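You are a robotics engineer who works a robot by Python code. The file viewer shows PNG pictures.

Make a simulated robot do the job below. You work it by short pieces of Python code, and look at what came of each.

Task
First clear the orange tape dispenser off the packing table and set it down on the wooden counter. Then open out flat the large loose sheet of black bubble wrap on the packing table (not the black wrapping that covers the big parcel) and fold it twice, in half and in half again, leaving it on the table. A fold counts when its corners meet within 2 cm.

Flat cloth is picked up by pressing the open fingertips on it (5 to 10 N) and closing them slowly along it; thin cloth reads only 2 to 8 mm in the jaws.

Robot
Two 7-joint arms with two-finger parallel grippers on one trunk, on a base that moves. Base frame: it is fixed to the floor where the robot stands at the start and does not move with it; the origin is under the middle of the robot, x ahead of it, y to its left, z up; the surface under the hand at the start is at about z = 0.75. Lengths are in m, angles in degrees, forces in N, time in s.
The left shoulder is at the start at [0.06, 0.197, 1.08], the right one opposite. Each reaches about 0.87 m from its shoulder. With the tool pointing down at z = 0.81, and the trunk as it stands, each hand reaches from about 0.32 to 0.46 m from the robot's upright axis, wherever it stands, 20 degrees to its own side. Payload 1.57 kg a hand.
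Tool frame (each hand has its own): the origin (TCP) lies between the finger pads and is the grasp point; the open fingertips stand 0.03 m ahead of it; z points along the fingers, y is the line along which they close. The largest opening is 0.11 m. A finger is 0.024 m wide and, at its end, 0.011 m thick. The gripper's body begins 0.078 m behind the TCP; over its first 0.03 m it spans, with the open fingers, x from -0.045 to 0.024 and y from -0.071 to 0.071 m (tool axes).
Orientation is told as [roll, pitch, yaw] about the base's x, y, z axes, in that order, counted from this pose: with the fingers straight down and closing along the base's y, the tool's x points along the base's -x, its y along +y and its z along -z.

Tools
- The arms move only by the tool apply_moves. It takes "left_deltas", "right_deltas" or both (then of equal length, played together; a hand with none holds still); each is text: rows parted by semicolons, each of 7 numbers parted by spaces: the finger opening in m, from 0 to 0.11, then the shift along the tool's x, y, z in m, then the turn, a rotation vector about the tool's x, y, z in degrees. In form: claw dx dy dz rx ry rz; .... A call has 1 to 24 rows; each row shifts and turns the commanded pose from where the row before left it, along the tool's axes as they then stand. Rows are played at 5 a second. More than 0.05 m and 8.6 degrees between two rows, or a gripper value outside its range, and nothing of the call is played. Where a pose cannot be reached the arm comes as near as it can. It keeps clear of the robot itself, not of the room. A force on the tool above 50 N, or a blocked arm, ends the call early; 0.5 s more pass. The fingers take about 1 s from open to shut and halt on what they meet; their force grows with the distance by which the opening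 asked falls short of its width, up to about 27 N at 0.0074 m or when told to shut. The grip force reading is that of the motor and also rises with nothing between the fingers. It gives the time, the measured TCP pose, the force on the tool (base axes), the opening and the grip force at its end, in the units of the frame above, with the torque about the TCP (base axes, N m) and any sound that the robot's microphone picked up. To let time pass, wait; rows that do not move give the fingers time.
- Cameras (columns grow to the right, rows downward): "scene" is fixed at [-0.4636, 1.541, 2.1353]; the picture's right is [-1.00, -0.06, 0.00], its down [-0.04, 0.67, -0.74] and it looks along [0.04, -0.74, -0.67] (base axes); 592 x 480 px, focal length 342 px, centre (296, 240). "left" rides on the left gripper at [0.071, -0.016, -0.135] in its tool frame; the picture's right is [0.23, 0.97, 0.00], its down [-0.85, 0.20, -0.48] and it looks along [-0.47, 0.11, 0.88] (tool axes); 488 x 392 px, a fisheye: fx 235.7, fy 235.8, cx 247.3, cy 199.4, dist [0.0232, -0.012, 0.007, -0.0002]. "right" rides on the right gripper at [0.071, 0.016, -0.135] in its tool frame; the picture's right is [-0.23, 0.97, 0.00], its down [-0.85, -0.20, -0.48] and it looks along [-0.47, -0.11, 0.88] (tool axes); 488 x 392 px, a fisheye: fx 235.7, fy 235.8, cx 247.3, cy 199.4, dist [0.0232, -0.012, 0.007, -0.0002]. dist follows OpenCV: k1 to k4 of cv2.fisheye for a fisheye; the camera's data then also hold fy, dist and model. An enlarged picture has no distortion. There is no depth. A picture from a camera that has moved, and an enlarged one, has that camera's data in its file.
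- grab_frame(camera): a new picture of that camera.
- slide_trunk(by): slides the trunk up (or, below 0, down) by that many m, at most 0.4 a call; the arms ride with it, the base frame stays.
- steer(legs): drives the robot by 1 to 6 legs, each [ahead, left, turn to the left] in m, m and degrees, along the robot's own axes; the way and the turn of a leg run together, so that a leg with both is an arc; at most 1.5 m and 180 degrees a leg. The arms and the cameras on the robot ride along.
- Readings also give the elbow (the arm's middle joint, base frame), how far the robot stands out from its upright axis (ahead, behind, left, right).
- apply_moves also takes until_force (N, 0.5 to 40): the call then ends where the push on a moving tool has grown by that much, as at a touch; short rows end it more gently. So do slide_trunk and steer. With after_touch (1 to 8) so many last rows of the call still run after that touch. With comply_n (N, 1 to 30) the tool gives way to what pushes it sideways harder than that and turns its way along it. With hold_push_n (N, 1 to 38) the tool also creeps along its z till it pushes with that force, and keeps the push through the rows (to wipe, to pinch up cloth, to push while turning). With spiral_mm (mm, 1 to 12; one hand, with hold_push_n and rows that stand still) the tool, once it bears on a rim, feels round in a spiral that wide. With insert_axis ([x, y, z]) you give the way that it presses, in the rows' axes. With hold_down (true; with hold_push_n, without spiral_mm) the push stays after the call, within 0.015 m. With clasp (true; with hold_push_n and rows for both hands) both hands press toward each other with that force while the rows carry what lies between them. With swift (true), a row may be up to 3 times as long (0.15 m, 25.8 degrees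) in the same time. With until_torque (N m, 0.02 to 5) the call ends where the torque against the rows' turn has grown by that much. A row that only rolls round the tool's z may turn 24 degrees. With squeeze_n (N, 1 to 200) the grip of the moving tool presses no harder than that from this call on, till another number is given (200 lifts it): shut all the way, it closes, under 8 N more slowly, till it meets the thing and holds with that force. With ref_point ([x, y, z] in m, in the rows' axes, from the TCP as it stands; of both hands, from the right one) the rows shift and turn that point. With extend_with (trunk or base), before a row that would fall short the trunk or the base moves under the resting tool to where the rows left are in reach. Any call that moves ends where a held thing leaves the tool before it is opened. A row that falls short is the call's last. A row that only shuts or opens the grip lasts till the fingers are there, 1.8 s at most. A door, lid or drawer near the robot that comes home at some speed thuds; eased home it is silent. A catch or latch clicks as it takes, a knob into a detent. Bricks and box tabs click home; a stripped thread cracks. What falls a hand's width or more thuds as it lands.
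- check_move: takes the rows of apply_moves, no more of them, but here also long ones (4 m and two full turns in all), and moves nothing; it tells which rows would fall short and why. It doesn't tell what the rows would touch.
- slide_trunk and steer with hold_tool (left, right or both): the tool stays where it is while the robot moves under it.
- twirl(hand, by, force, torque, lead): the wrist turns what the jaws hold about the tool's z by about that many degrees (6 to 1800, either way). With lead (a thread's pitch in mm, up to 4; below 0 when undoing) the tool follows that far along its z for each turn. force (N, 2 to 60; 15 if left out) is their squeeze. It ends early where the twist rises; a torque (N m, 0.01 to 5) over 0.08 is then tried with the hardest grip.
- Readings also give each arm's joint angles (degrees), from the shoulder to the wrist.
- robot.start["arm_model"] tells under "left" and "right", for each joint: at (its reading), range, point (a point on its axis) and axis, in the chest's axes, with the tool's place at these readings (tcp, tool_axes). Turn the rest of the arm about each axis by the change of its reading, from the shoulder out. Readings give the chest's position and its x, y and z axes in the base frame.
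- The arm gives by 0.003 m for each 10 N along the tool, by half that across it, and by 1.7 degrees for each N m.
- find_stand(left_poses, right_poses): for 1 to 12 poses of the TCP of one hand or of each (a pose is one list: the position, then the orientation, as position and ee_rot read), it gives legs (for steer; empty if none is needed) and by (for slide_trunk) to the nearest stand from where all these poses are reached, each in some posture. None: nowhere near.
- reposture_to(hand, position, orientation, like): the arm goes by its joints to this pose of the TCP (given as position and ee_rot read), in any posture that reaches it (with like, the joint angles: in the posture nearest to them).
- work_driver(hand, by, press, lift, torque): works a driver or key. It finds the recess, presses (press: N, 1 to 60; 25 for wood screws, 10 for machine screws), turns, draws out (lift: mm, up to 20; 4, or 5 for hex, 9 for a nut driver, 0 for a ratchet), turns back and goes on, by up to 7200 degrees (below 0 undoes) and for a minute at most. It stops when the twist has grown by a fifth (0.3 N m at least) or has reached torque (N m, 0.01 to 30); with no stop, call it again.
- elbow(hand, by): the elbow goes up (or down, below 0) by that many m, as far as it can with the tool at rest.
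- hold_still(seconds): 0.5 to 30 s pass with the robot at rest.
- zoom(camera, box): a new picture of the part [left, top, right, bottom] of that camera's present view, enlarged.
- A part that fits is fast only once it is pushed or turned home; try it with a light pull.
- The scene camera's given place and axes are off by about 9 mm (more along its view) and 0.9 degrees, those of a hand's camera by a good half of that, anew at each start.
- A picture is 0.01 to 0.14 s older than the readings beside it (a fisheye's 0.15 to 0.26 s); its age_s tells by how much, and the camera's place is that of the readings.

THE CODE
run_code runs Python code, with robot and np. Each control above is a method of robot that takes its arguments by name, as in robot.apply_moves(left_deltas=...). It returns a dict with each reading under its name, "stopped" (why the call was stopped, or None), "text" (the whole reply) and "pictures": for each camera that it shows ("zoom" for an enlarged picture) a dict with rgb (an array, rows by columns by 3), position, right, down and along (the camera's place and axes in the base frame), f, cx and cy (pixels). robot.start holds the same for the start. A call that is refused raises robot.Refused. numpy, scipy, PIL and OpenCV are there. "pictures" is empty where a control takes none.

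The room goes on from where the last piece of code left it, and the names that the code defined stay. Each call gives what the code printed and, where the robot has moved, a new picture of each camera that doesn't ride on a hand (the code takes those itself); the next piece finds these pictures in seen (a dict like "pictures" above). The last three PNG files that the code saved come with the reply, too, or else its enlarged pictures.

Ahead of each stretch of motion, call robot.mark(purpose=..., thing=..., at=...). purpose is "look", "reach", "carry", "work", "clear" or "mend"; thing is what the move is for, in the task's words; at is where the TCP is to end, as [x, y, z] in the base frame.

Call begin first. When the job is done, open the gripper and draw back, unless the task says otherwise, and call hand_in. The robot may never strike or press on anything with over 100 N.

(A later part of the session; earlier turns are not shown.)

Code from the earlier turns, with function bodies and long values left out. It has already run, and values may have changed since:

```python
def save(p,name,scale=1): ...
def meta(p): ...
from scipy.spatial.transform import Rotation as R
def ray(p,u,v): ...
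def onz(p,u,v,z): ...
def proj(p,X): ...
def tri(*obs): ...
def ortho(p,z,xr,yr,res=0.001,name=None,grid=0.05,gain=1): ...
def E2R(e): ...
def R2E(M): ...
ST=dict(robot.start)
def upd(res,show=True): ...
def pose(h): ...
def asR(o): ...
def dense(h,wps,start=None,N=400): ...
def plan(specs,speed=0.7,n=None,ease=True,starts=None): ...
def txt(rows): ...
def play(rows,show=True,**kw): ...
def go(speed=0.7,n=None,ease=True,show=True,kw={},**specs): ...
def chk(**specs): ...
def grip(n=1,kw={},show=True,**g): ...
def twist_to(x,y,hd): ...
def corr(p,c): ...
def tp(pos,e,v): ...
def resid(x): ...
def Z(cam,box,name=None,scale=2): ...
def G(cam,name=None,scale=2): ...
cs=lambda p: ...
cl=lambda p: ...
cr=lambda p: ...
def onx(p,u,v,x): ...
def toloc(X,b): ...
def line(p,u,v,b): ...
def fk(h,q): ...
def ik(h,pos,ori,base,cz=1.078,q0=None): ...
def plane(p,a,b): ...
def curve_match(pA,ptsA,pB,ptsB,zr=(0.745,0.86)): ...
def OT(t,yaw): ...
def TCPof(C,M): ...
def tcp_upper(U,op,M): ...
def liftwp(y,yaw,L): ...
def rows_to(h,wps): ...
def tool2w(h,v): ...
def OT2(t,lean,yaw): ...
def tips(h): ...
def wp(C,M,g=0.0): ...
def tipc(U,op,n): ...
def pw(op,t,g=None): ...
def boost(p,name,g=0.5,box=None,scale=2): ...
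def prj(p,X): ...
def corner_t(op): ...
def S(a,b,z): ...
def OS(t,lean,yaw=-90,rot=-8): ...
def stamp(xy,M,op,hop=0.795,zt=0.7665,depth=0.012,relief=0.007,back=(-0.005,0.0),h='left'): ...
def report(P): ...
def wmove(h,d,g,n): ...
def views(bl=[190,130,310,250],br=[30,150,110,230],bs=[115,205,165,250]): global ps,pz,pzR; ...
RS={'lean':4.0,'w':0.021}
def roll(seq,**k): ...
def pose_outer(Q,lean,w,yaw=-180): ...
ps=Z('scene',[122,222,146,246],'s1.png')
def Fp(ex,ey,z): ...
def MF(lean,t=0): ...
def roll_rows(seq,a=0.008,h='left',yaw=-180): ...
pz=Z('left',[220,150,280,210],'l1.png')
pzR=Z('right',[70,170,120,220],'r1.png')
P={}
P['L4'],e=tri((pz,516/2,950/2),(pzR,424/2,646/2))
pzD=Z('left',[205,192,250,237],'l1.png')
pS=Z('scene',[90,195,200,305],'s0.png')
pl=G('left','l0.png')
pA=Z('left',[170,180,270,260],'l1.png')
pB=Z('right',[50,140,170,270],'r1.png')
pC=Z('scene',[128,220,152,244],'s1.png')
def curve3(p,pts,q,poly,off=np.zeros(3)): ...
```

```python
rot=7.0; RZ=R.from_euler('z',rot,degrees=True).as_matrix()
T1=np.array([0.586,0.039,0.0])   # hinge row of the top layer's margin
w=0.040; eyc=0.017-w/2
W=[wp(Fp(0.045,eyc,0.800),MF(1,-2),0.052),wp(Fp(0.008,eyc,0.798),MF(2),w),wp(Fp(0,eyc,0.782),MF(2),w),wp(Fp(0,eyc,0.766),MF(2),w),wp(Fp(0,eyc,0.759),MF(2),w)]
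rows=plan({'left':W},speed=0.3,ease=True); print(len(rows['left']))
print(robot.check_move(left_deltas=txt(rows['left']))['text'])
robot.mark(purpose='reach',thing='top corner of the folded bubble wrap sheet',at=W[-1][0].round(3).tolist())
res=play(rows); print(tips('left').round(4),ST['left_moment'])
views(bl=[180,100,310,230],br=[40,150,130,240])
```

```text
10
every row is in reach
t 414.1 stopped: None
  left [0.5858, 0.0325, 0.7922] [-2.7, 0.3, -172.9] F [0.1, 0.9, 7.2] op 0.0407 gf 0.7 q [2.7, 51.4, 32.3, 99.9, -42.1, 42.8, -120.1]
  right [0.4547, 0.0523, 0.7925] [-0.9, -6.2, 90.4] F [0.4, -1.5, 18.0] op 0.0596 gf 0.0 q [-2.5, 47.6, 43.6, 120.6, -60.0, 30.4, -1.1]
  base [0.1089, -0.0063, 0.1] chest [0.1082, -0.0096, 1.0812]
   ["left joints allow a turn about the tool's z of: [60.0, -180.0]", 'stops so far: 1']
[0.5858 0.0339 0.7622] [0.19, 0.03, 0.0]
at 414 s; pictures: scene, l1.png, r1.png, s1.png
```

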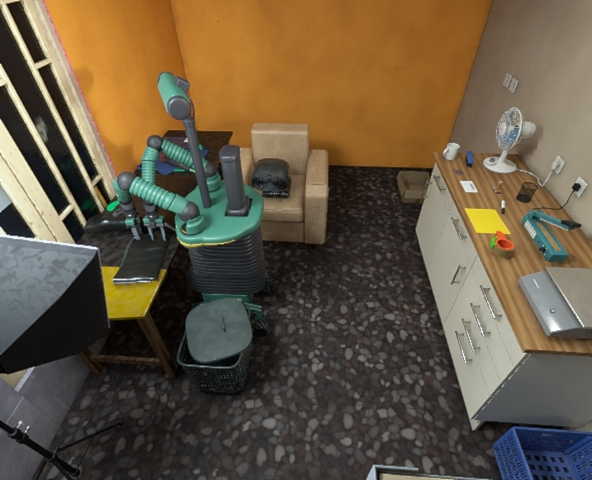

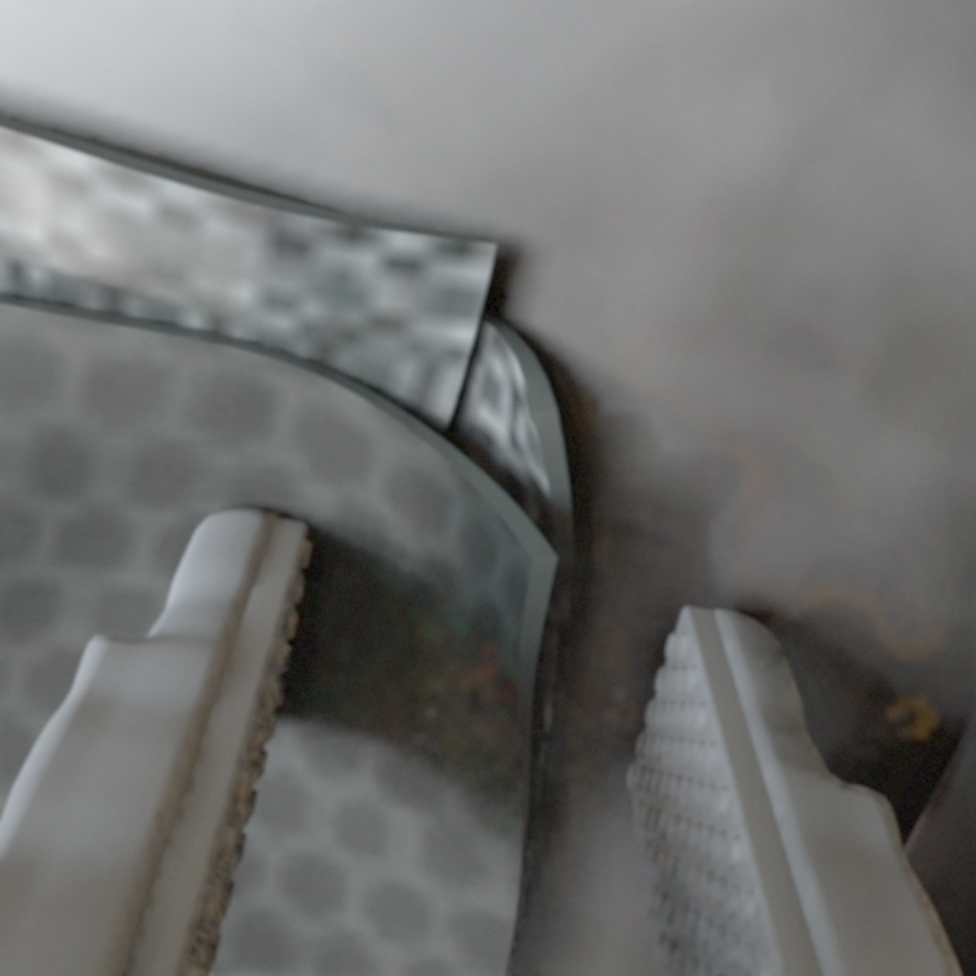

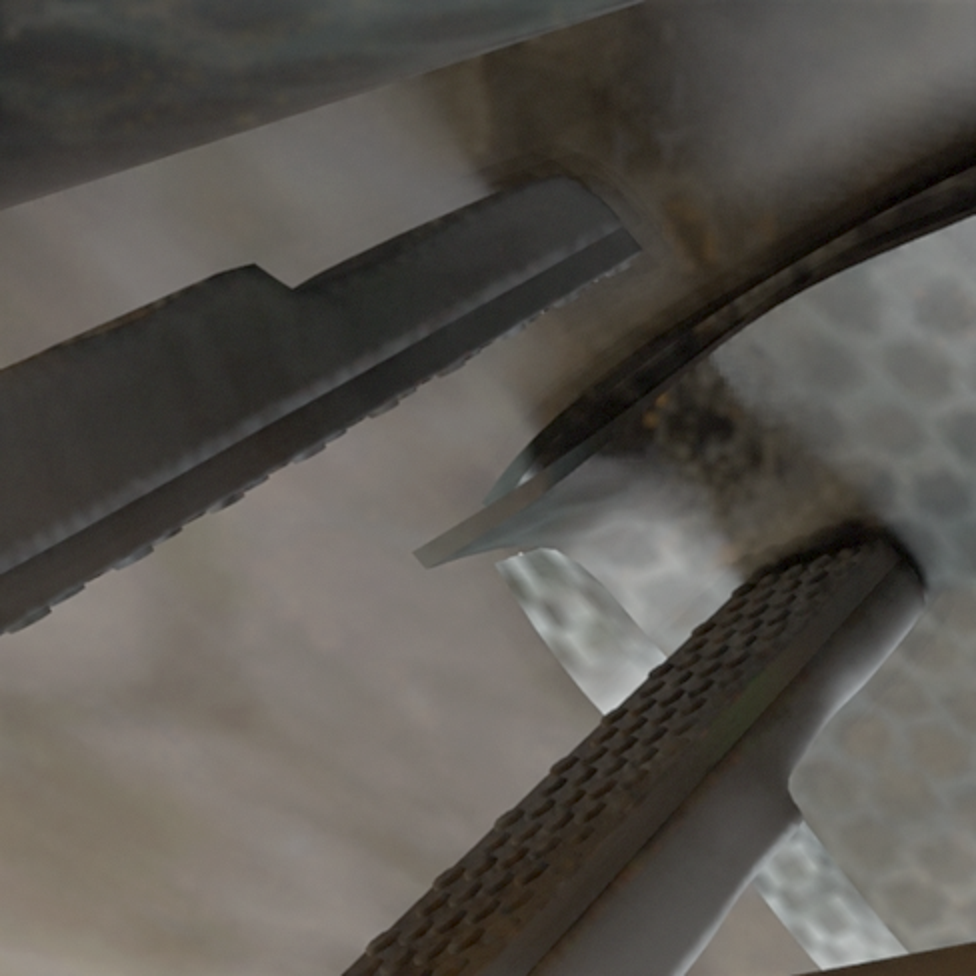

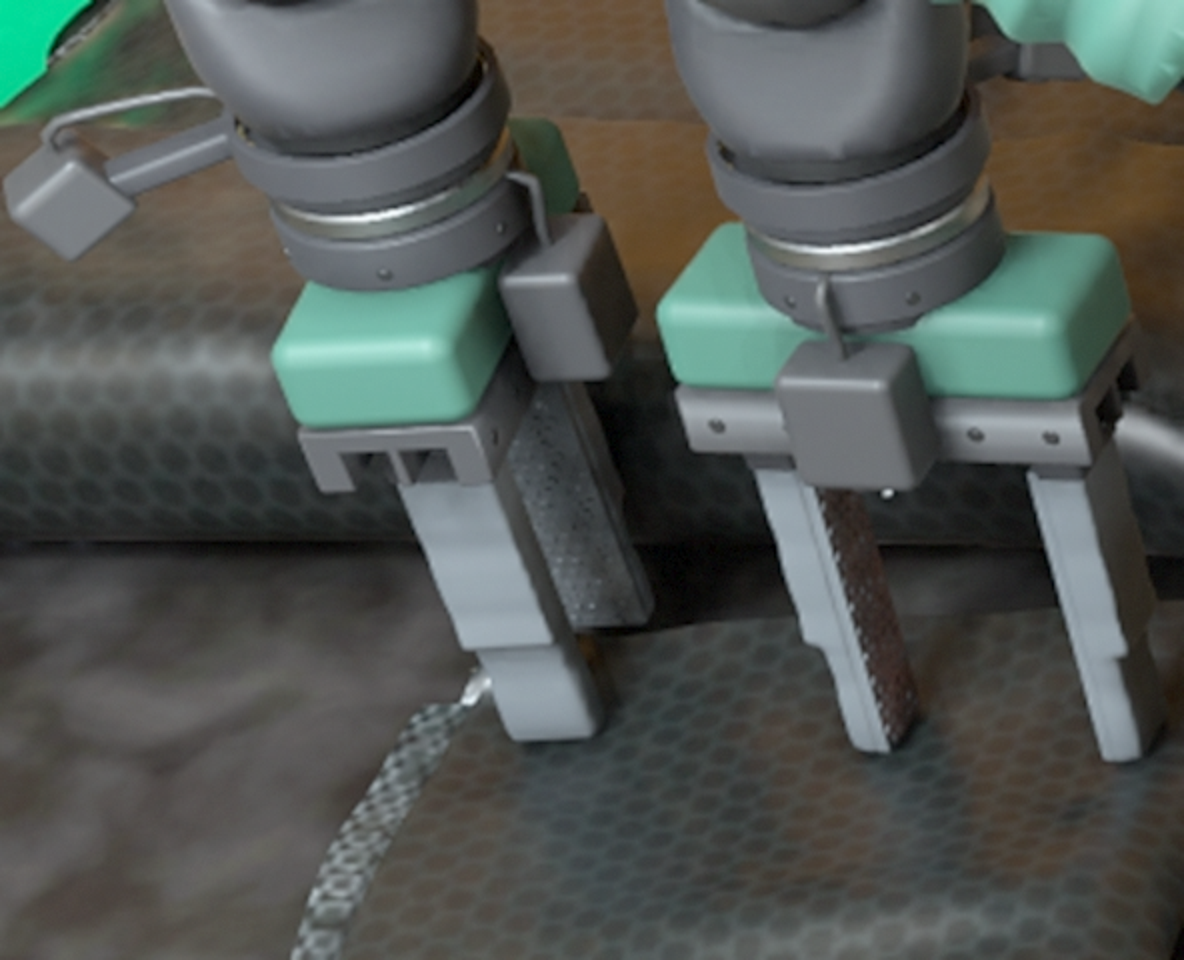

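```python
print('L4',tri((pz,547/2,558/2),(pzR,420/2,560/2)),'L3',tri((pz,496/2,243/2),(pzR,497/2,565/2)))
print('outer near corner',tri((pz,628/2,780/2),(pzR,641/2,248/2)),np.round(tool2w('left',[-0.012,0.0203,0.03]),4))
print('inner far',np.round(tool2w('left',[0.012,-0.0203,0.03]),4),'inner near',np.round(tool2w('left',[-0.012,-0.0203,0.03]),4))
print('L4 right edge')
curve3(pz,[(533,560),(523,640),(523,720),(523,800),(518,900),(510,970)],pzR,[(428,568),(500,525),(570,465),(650,400),(720,340),(790,295),(870,258),(975,215)],np.array([0,0.0036,0]))
print('L4 far edge')
curve3(pz,[(533,560),(480,495),(440,440),(370,395),(280,355),(150,325)],pzR,[(428,568),(480,552),(530,548),(560,550),(600,585),(640,630),(668,655)],np.array([0,0.0036,0]))
```

```text
L4 (array([0.6078, 0.0337, 0.7806]), [0.0023, 0.0023]) L3 (array([0.6289, 0.0476, 0.7566]), [0.0024, 0.0024])
outer near corner (array([0.5777, 0.0119, 0.7584]), [0.0018, 0.0018]) [0.5764 0.0123 0.7612]
inner far [0.5952 0.0555 0.7633] inner near [0.5714 0.0526 0.7631]
L4 right edge
(533, 560) [0.6076 0.0343 0.7797] 11.3
(523, 640) [0.587  0.0285 0.75  ] 2.0
(523, 720) [0.5793 0.0255 0.7545] 2.7
(523, 800) [0.5729 0.0229 0.7615] 4.7
(518, 900) [0.5651 0.0204 0.77  ] 1.7
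(510, 970) [0.5557 0.0179 0.77  ] 0.0
L4 far edge
(533, 560) [0.6076 0.0343 0.7797] 11.3
(480, 495) [0.6084 0.0405 0.7692] 0.7
(440, 440) [0.6104 0.046  0.763 ] 0.7
(370, 395) [0.6117 0.0542 0.761 ] 0.6
(280, 355) [0.6121 0.0642 0.76  ] 1.0
(150, 325) [0.6111 0.0771 0.7627] 86.9
at 414 s; pictures: none, as the robot has not moved
```

```python
RS['lean'],RS['w']=2,0.040
robot.mark(purpose='work',thing='top corner of the folded bubble wrap sheet',at=[0.584,0.057,0.794])
roll([(2,0.035),(-1,0.031),(-7,0.027),(-13.5,0.023),(-19,0.019),(-21,0.015),(-19,0.011),(-13,0.008),(-13,0.008)])
views(bl=[195,115,305,225],br=[50,160,140,250])
```

```text
t 416.3 stopped: None
  left [0.5851, 0.0565, 0.7958] [12.9, 0.2, -173.1] F [-0.9, -1.8, 7.6] op 0.0077 gf 0.0 q [21.5, 51.5, 40.7, 108.7, -38.5, 30.0, -133.3]
  right [0.4547, 0.0523, 0.7925] [-0.9, -6.2, 90.4] F [0.9, -1.1, 17.2] op 0.0596 gf 0.0 q [-2.5, 47.6, 43.6, 120.5, -59.9, 30.4, -1.2]
  base [0.1089, -0.0063, 0.1] chest [0.108, -0.0095, 1.0811]
   ["left joints allow a turn about the tool's z of: [60.0, -290.0]", 'stops so far: 1']
[0.586  0.0499 0.7666] [-0.01, 0.02, -0.01]
at 416 s; pictures: scene, l1.png, r1.png, s1.png
```

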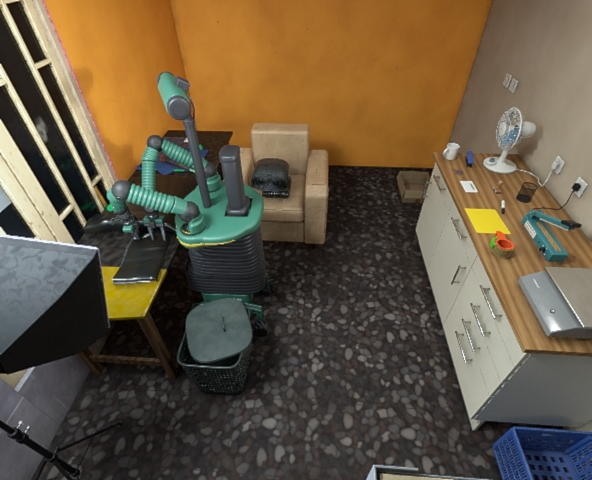

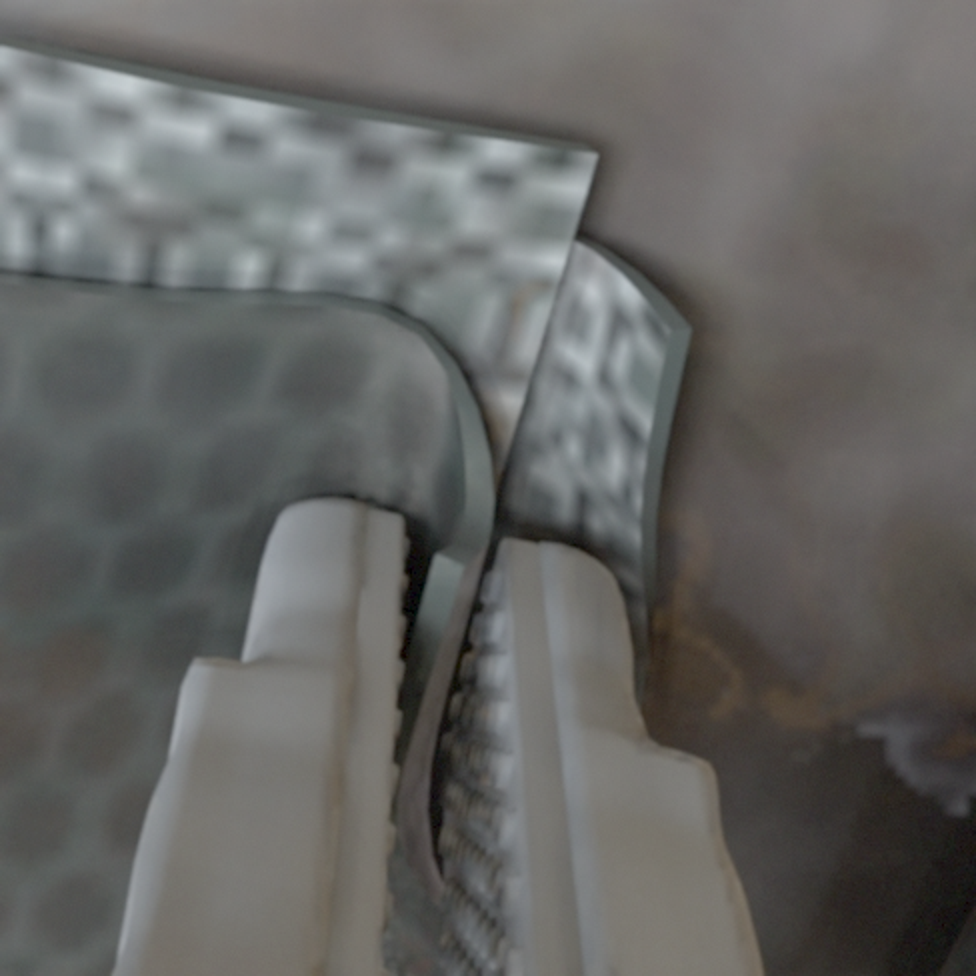

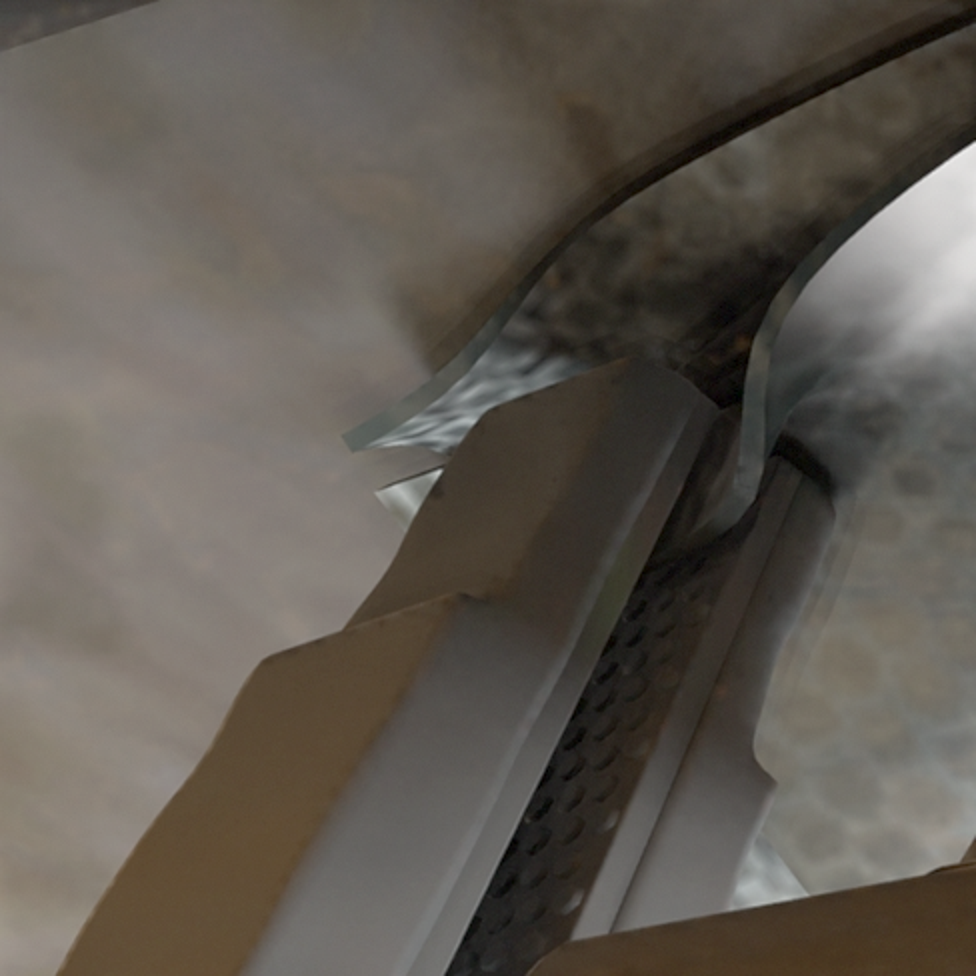

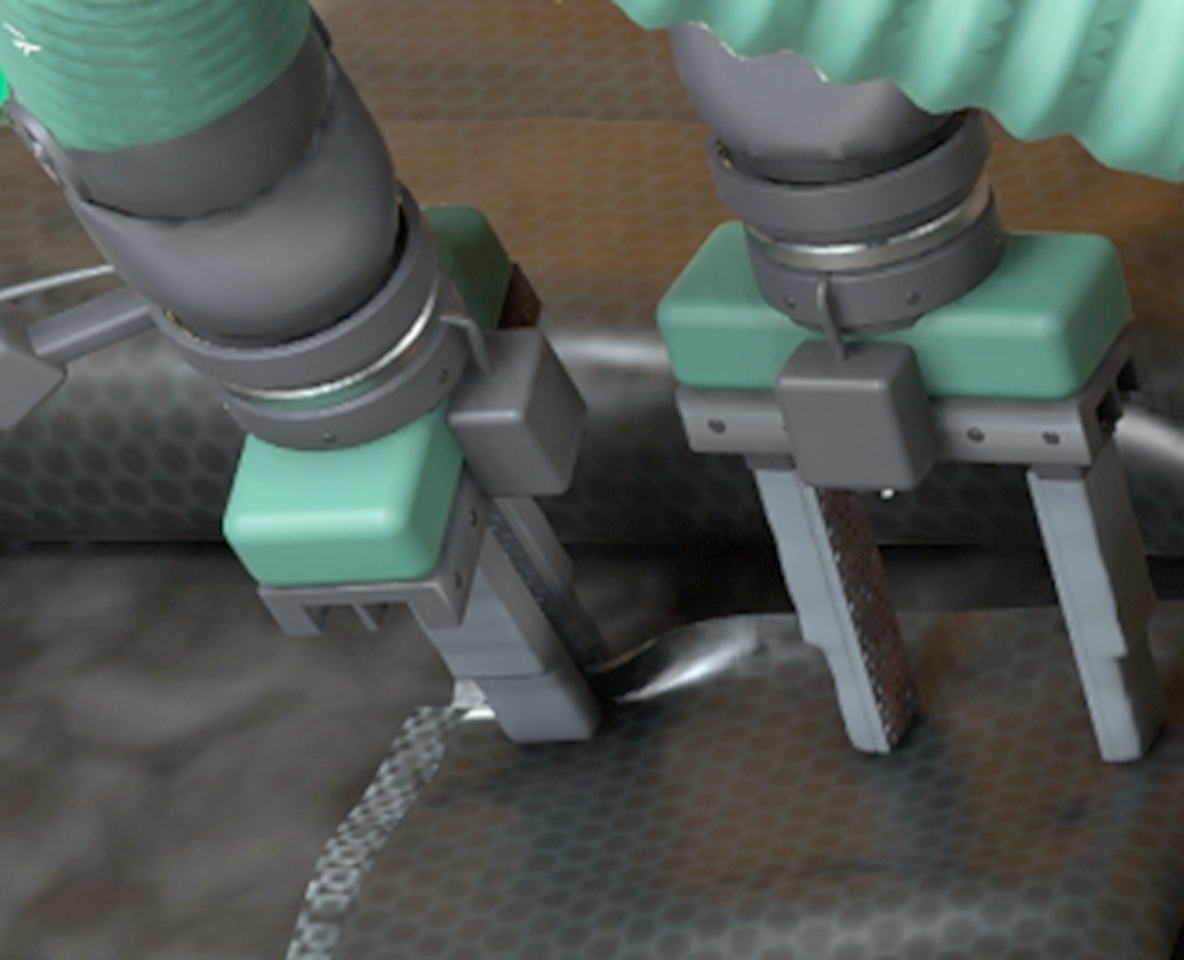

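```python
print('L1',tri((pz,680/2,333/2),(pzR,348/2,443/2)),'L3',tri((pz,598/2,153/2),(pzR,375/2,492/2)))
t0=tips('left')
W=[wp(t0+[0.0,-0.003,0.007],MF(-12),0.02),wp(t0+[0.001,-0.006,0.020],MF(-8),0.042),wp(t0+[0.010,-0.005,0.038],MF(-3),0.056),wp([0.628,0.046,0.806],MF(0,-2),0.066),wp([0.658,0.046,0.798],OT2(-5,0,-178),0.075)]
rows=plan({'left':W},speed=0.35,ease=False); print(len(rows['left']))
print(robot.check_move(left_deltas=txt(rows['left']))['text'])
robot.mark(purpose='clear',thing='top corner of the folded bubble wrap sheet',at=W[-1][0].round(3).tolist())
res=play(rows); print(tips('left').round(4))
views(bl=[195,175,275,255],br=[40,160,120,240])
```

```text
L1 (array([0.6183, 0.039 , 0.766 ]), [0.0018, 0.0018]) L3 (array([0.6293, 0.0493, 0.7588]), [0.0019, 0.0019])
8
every row is in reach
t 418.4 stopped: None
  left [0.657, 0.0474, 0.8236] [-0.4, -5.3, -177.9] F [0.0, -0.5, 0.0] op 0.0751 gf 0.1 q [7.3, 60.4, 38.8, 76.5, -36.9, 61.3, -140.5]
  right [0.4547, 0.0523, 0.7925] [-0.9, -6.1, 90.4] F [-0.6, -1.9, 17.4] op 0.0596 gf 0.0 q [-2.5, 47.5, 43.7, 120.7, -59.9, 30.4, -1.1]
  base [0.1089, -0.0063, 0.1] chest [0.1092, -0.0086, 1.0809]
   ["left joints allow a turn about the tool's z of: [40.0, -280.0]", 'stops so far: 1']
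[0.6542 0.0475 0.7937]
at 418 s; pictures: scene, l1.png, r1.png, s1.png
```

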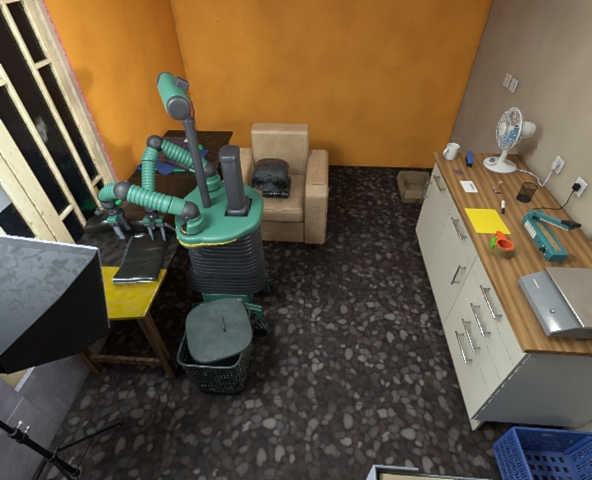

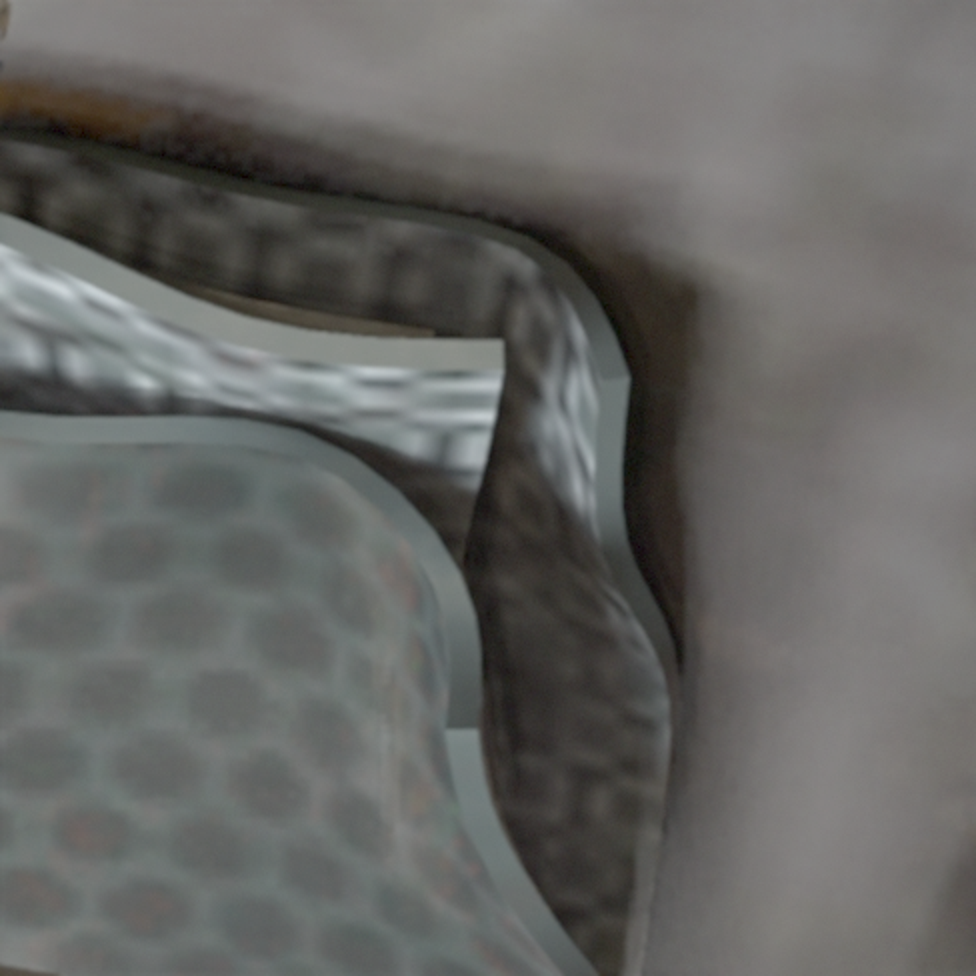

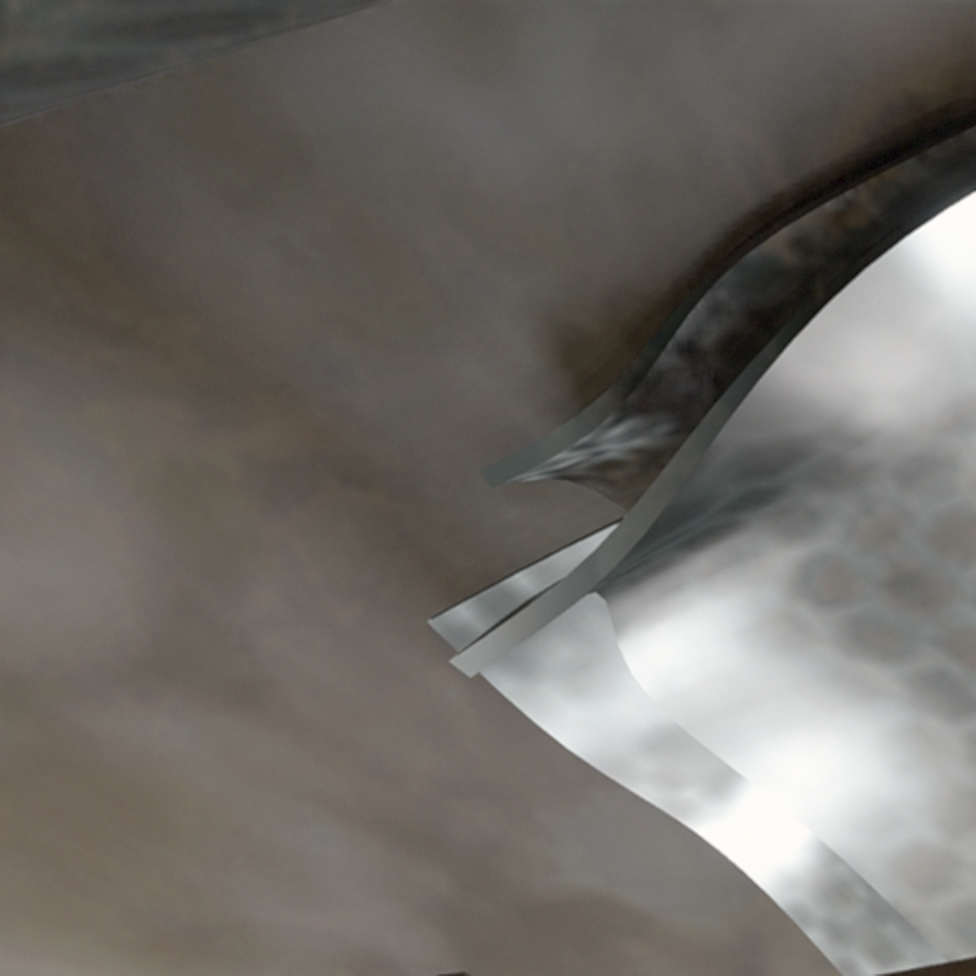

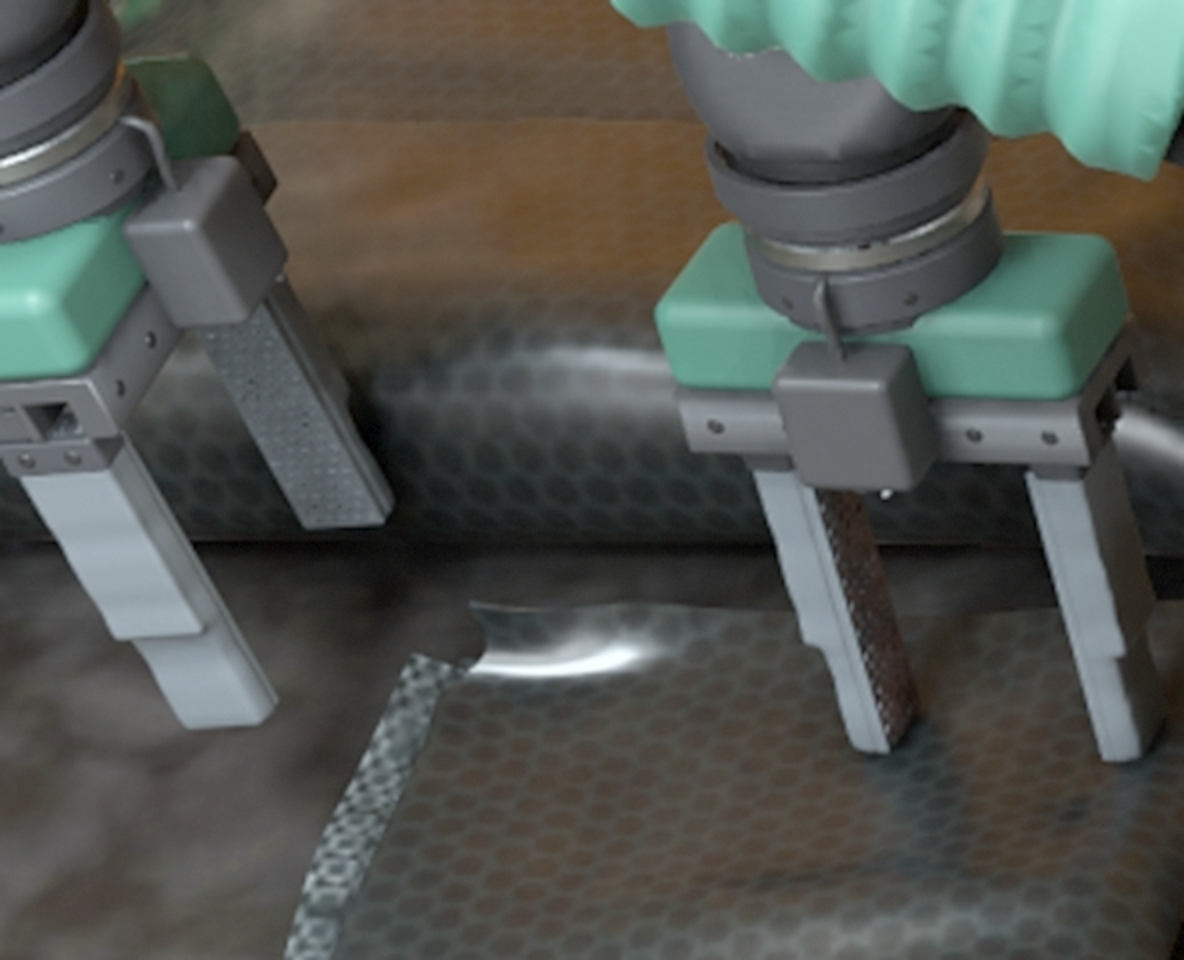

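```python
P={}
P['L1'],e=tri((pz,615/2,379/2),(pzR,486/2,480/2)); print(e)
P['L3'],e=tri((pz,504/2,355/2),(pzR,429/2,621/2)); print(e)
P['L4'],e=tri((pz,463/2,729/2),(pzR,460/2,669/2)); print(e)
print('L4 scene',tri((pz,463/2,729/2),(ps,471/2,604/2)),'L3 scene',tri((pz,504/2,355/2),(ps,415/2,654/2)))
print('L2',[onz(pz,433/2,345/2,z).round(4).tolist() for z in (0.76,0.765,0.77,0.775)])
report(P)
pzE=Z('left',[205,185,250,230],'l1.png'); boost(pzE,'l1.png',0.4)
```

```text
[0.0019, 0.0019]
[0.002, 0.002]
[0.002, 0.002]
L4 scene (array([0.6059, 0.0428, 0.7936]), [0.0002, 0.0002]) L3 scene (array([0.627 , 0.0456, 0.7761]), [0.0002, 0.0002])
L2 [[0.6155, 0.0499, 0.76], [0.619, 0.0503, 0.765], [0.6224, 0.0506, 0.77], [0.6259, 0.051, 0.775]]
{'L1': [0.6191, 0.0373, 0.765], 'L3': [0.6262, 0.0476, 0.7758], 'L4': [0.6043, 0.0444, 0.793]}
L1 L3 [-0.7 -1.  -1.1] plane 1.25  3D 1.65
L1 L4 [ 1.5 -0.7 -2.8] plane 1.64  3D 3.25
L3 L4 [ 2.2  0.3 -1.7] plane 2.21  3D 2.80
at 418 s; pictures: l1.png
```

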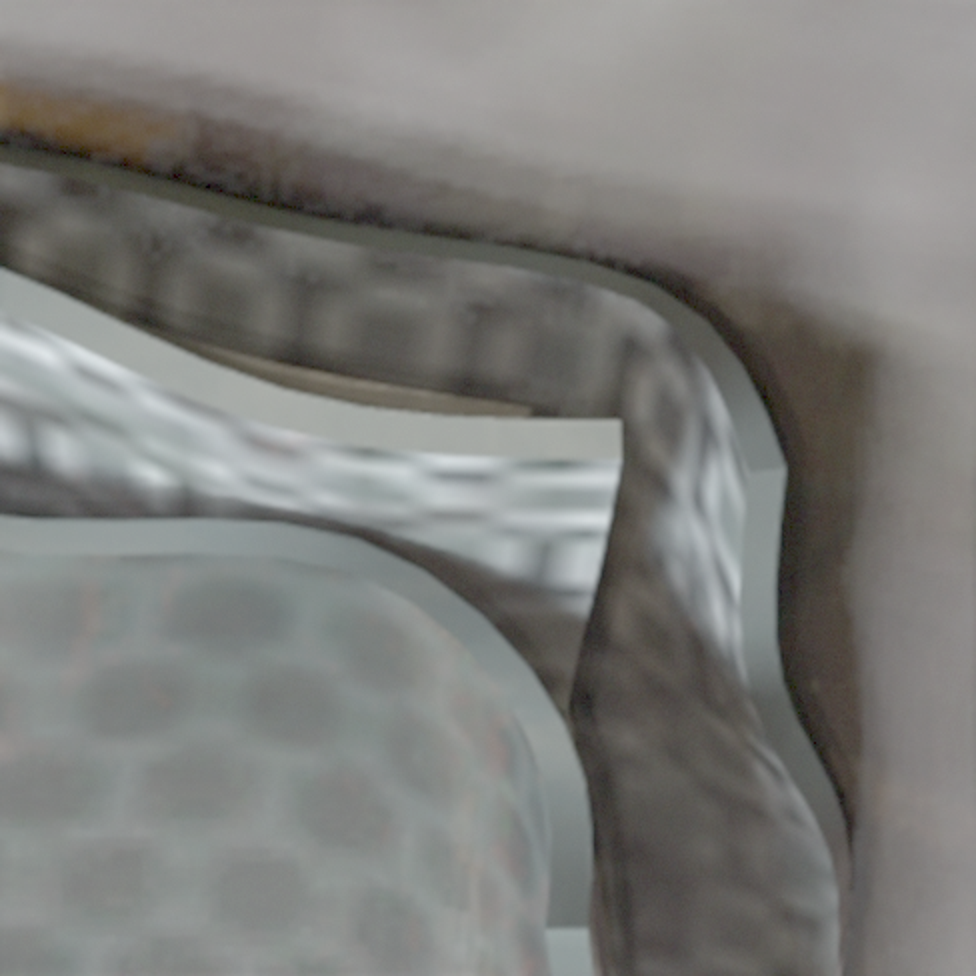

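```python
rot2=5.0; RZ2=R.from_euler('z',rot2,degrees=True).as_matrix()
def MR(t,lean=0): return RZ2@OT2(t,lean,90)
Ein=np.array([0.603,0.0615,0.0])
def rp(t,w,z,d=(0,0),a=0.008):
    # inner (near) finger's pivot at Ein; t>0 fingers point ahead (outer finger higher)
    M=MR(t); aa=0 if t<0 else a
    sgn=np.sign((M@np.array([0,1,0]))[0])
    piv=Ein+RZ2@np.array([d[0]-aa,d[1],0])+[0,0,z]
    return (piv-M@np.array([0,-sgn*(w/2+aa),0.03]),M,w)
tr=tips('right')
Wr=[wp(tr+[0,0.002,0.022],OT2(0,6,90),0.06),wp([0.50,0.068,0.806],MR(-3,4),0.055),wp([0.585,0.072,0.806],MR(-10,1),0.042),rp(-14,0.036,0.794,(0,0.003)),rp(-14,0.036,0.777)]
tl=tips('left')
Wl=[wp(tl+[0.008,0.02,0.008],OT2(-5,0,-178),0.075),wp([0.672,0.12,0.808],OT2(-5,0,-178),0.075),wp([0.675,0.20,0.808],OT2(-5,0,-178),0.075),wp([0.675,0.214,0.806],OT2(-5,0,-178),0.075),wp([0.675,0.215,0.805],OT2(-5,0,-178),0.075)]
rows=plan({'left':Wl,'right':Wr},speed=0.45,ease=True); print(len(rows['left']))
print(robot.check_move(**{h+'_deltas':txt(r) for h,r in rows.items()})['text'])
print(Wr[-1][0])
```

```text
12
every row is in reach
[0.6276289  0.06365475 0.80175428]
at 418 s; pictures: scene
```

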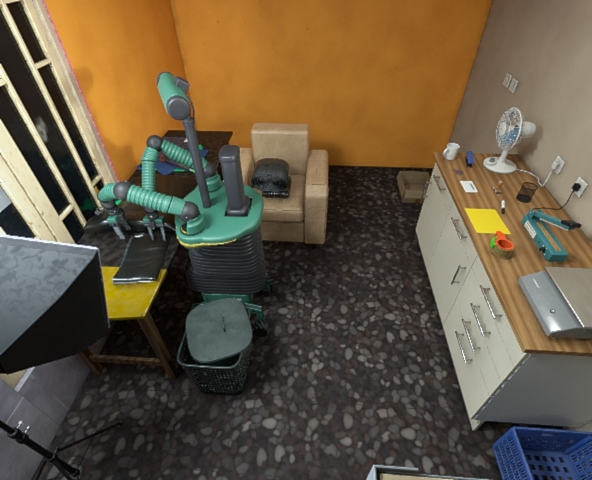

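```python
import time
print(tips('left'), tips('right'))
print(rows)
```

```text
[0.65422314 0.04750776 0.79372899] [0.45514896 0.05549074 0.76267354]
{'left': array([[ 7.50000000e-02,  4.64104947e-03, -1.07403081e-02,
        -5.48255255e-03, -1.19612071e-01,  1.67475776e-01,
         4.99221220e-02],
       [ 7.50000000e-02,  4.54501228e-03, -1.40372733e-02,
        -4.24918464e-03, -9.71574031e-02,  1.36035698e-01,
         4.05502865e-02],
       [ 7.50000000e-02,  4.52610235e-03, -1.77273773e-02,
        -3.33023385e-03,  0.00000000e+00,  0.00000000e+00,
         0.00000000e+00],
       [ 7.50000000e-02,  3.93116157e-03, -2.02524390e-02,
        -2.33276143e-03,  0.00000000e+00,  0.00000000e+00,
         0.00000000e+00],
       [ 7.50000000e-02,  2.30174793e-03, -2.13437177e-02,
        -4.04925018e-04,  0.00000000e+00,  0.00000000e+00,
         0.00000000e+00],
       [ 7.50000000e-02,  1.92498280e-03, -2.36493627e-02,
        -9.61027358e-05,  0.00000000e+00,  0.00000000e+00,
         0.00000000e+00],
       [ 7.50000000e-02,  1.55271731e-03, -2.23379130e-02,
        -6.75578288e-05,  0.00000000e+00,  0.00000000e+00,
         0.00000000e+00],
       [ 7.50000000e-02,  9.68103910e-04, -1.69789936e-02,
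        -3.28043851e-05,  0.00000000e+00,  0.00000000e+00,
         0.00000000e+00],
       [ 7.50000000e-02,  4.11878930e-04, -1.01316064e-02,
         2.62769497e-04,  0.00000000e+00,  0.00000000e+00,
         0.00000000e+00],
       [ 7.50000000e-02,  3.23692385e-04, -6.62483176e-03,
         1.05490131e-03,  0.00000000e+00,  0.00000000e+00,
         0.00000000e+00],
       [ 7.50000000e-02,  1.64820085e-04, -2.40799801e-03,
         9.22196767e-04,  0.00000000e+00,  0.00000000e+00,
         0.00000000e+00],
       [ 7.50000000e-02,  8.62700036e-05, -6.01140259e-04,
         7.45673270e-04,  0.00000000e+00,  0.00000000e+00,
         0.00000000e+00]]), 'right': array([[ 6.00000000e-02, -2.38907996e-03, -3.71976050e-04,
        -1.35252227e-02, -4.73349560e-01,  5.69018319e-02,
         2.19050152e-01],
       [ 5.95038354e-02, -3.09929419e-03, -1.37262282e-03,
        -1.11902409e-02, -7.25735590e-01,  2.55291099e-01,
        -3.11655596e-01],
       [ 5.78010909e-02, -5.15423253e-03, -1.29829344e-02,
        -9.60831371e-03, -1.16931088e+00,  7.24944361e-01,
        -1.67819937e+00],
       [ 5.58976901e-02, -4.86962907e-03, -2.27158554e-02,
        -7.33844693e-03, -1.30710588e+00,  8.10373911e-01,
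        -1.87596326e+00],
       [ 5.31905408e-02, -1.31817179e-03, -2.17071909e-02,
        -1.80189036e-03, -1.58718028e+00,  8.05098793e-01,
        -8.36426445e-01],
       [ 4.98498550e-02, -1.25163839e-04, -2.28923400e-02,
        -1.54209665e-03, -1.79841961e+00,  7.66448350e-01,
         8.73257589e-02],
       [ 4.65091693e-02,  4.42998549e-04, -2.33802285e-02,
        -2.29724612e-03, -1.79841961e+00,  7.66448350e-01,
         8.73257589e-02],
       [ 4.32842876e-02,  1.10223364e-03, -2.18942309e-02,
        -2.80997609e-03, -1.73607782e+00,  7.39879601e-01,
         8.42986324e-02],
       [ 4.02910061e-02,  2.50020842e-03, -2.12082847e-02,
        -1.53048972e-03, -1.83061100e+00,  5.73338704e-01,
         9.40516227e-02],
       [ 3.76185519e-02,  4.56108486e-03, -2.03966480e-02,
         4.36577347e-03, -1.78159092e+00,  4.35764269e-01,
         9.26245548e-02],
       [ 3.60000000e-02,  3.02346874e-03, -6.73620646e-03,
         8.72925195e-03, -1.07900718e+00,  2.63917363e-01,
         5.60973672e-02],
       [ 3.60000000e-02,  2.26867007e-03, -3.23803745e-03,
         1.31802707e-02,  0.00000000e+00,  0.00000000e+00,
         0.00000000e+00]])}
at 418 s; pictures: none, as the robot has not moved
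```

```python
views(bl=[195,175,275,255],br=[40,160,120,240],bs=[90,195,200,305])
print(Ein, RZ2)
```

```text
[0.603  0.0615 0.    ] [[ 0.9961947  -0.08715574  0.        ]
 [ 0.08715574  0.9961947   0.        ]
 [ 0.          0.          1.        ]]
at 418 s; pictures: l1.png, r1.png, s1.png
```

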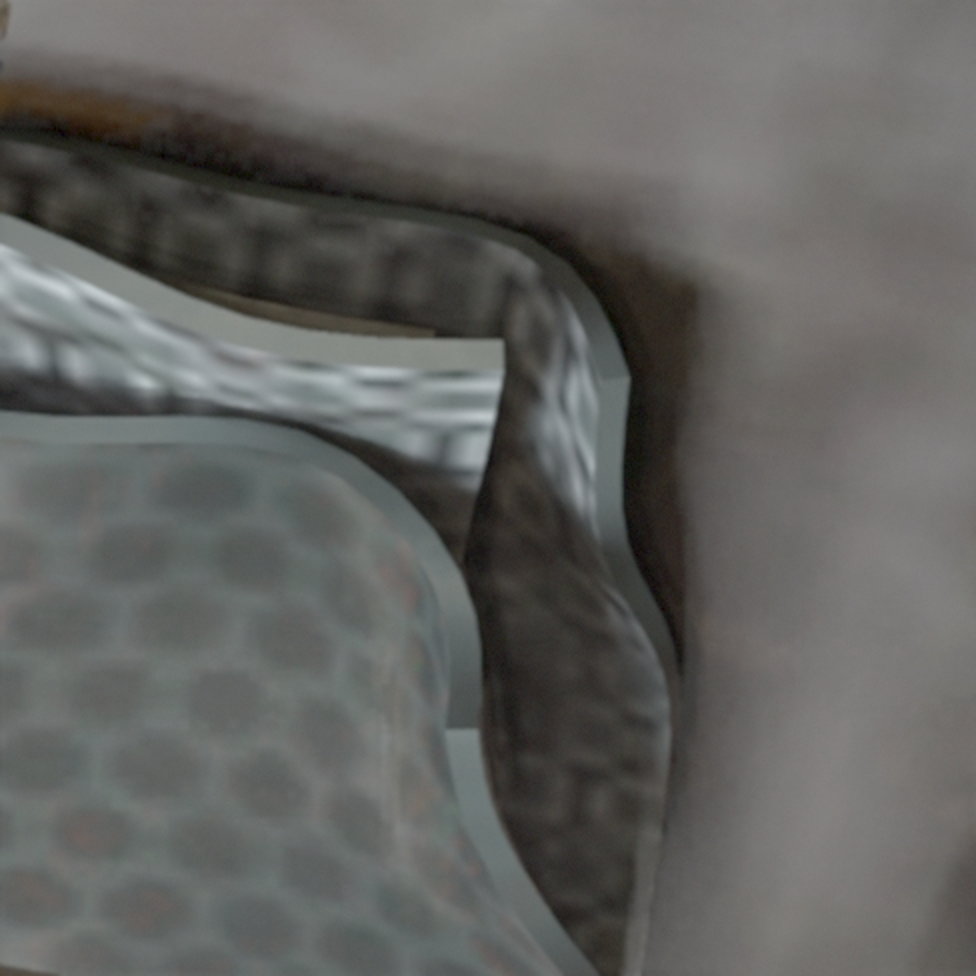

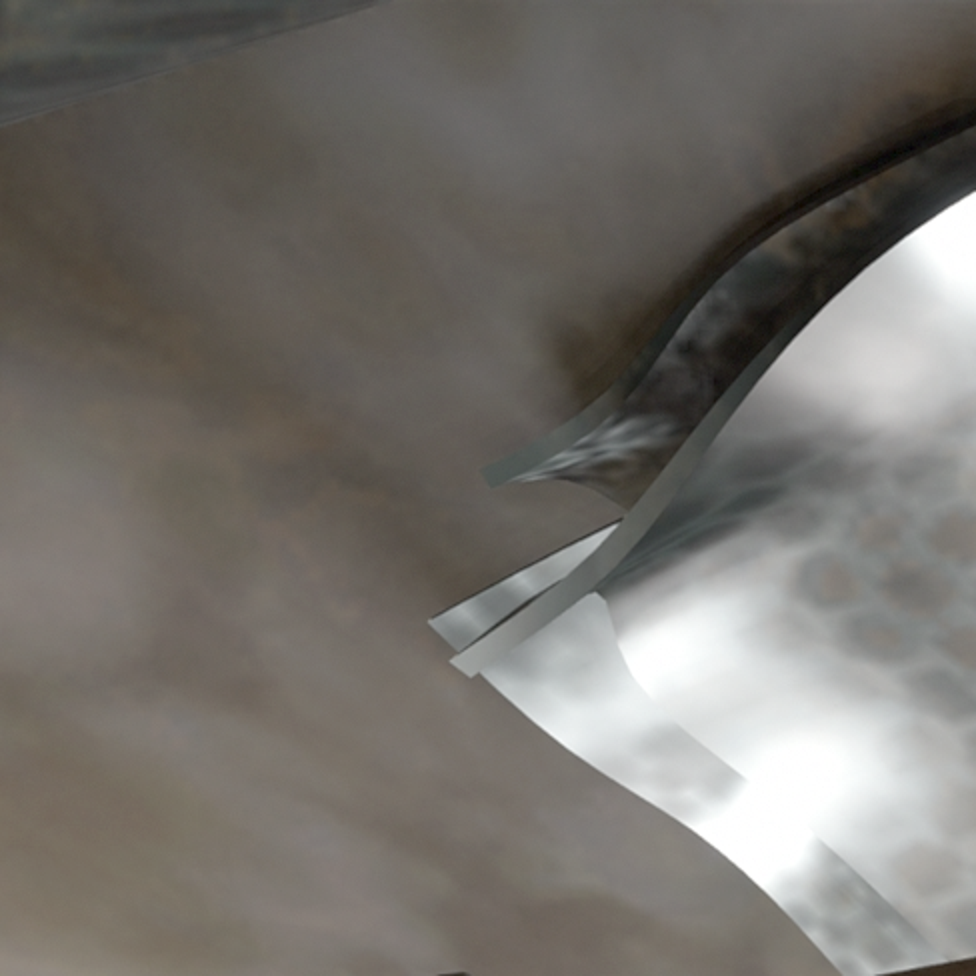

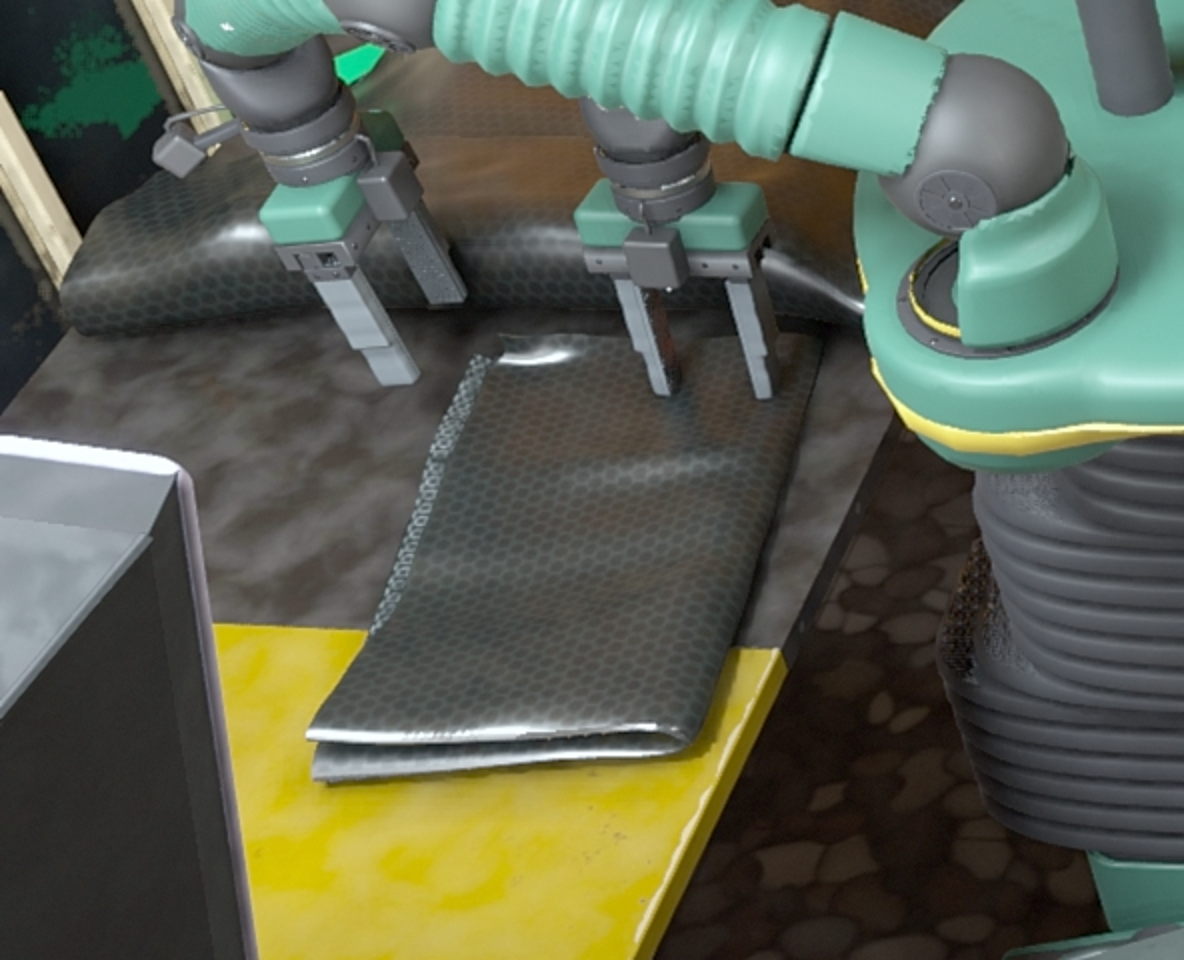

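```python
robot.mark(purpose="reach", thing="corner of the folded black bubble wrap", at=[0.628,0.064,0.802])
res=play(rows)
print(tips('left'), tips('right'))
time.sleep(0.6)
pl=G('left','l0.png'); pr=G('right','r0.png')
ps=Z('scene',[105,195,175,255],'s1.png'); boost(ps,'s1.png',0.7)
```

```text
t 421.9 stopped: None
  left [0.6792, 0.2137, 0.8343] [0.0, -4.9, -177.9] F [0.1, 0.5, -0.2] op 0.0751 gf 0.1 q [25.4, 58.5, 38.3, 76.9, -36.6, 62.2, -158.9]
  right [0.6273, 0.0643, 0.7956] [14.7, -0.2, 94.9] F [-0.5, 0.5, 0.5] op 0.0355 gf 0.0 q [-8.4, 77.7, 49.6, 51.9, -42.9, 79.1, -49.5]
  base [0.1089, -0.0063, 0.1] chest [0.1119, -0.0089, 1.0821]
   ["left joints allow a turn about the tool's z of: [20.0, -360.0]", "right joints allow a turn about the tool's z of: [240.0, -130.0]", 'stops so far: 1']
[0.67663921 0.2136061  0.80440964] [0.61970643 0.06375066 0.76658214]
at 422 s; pictures: scene, l0.png, r0.png, s1.png
```

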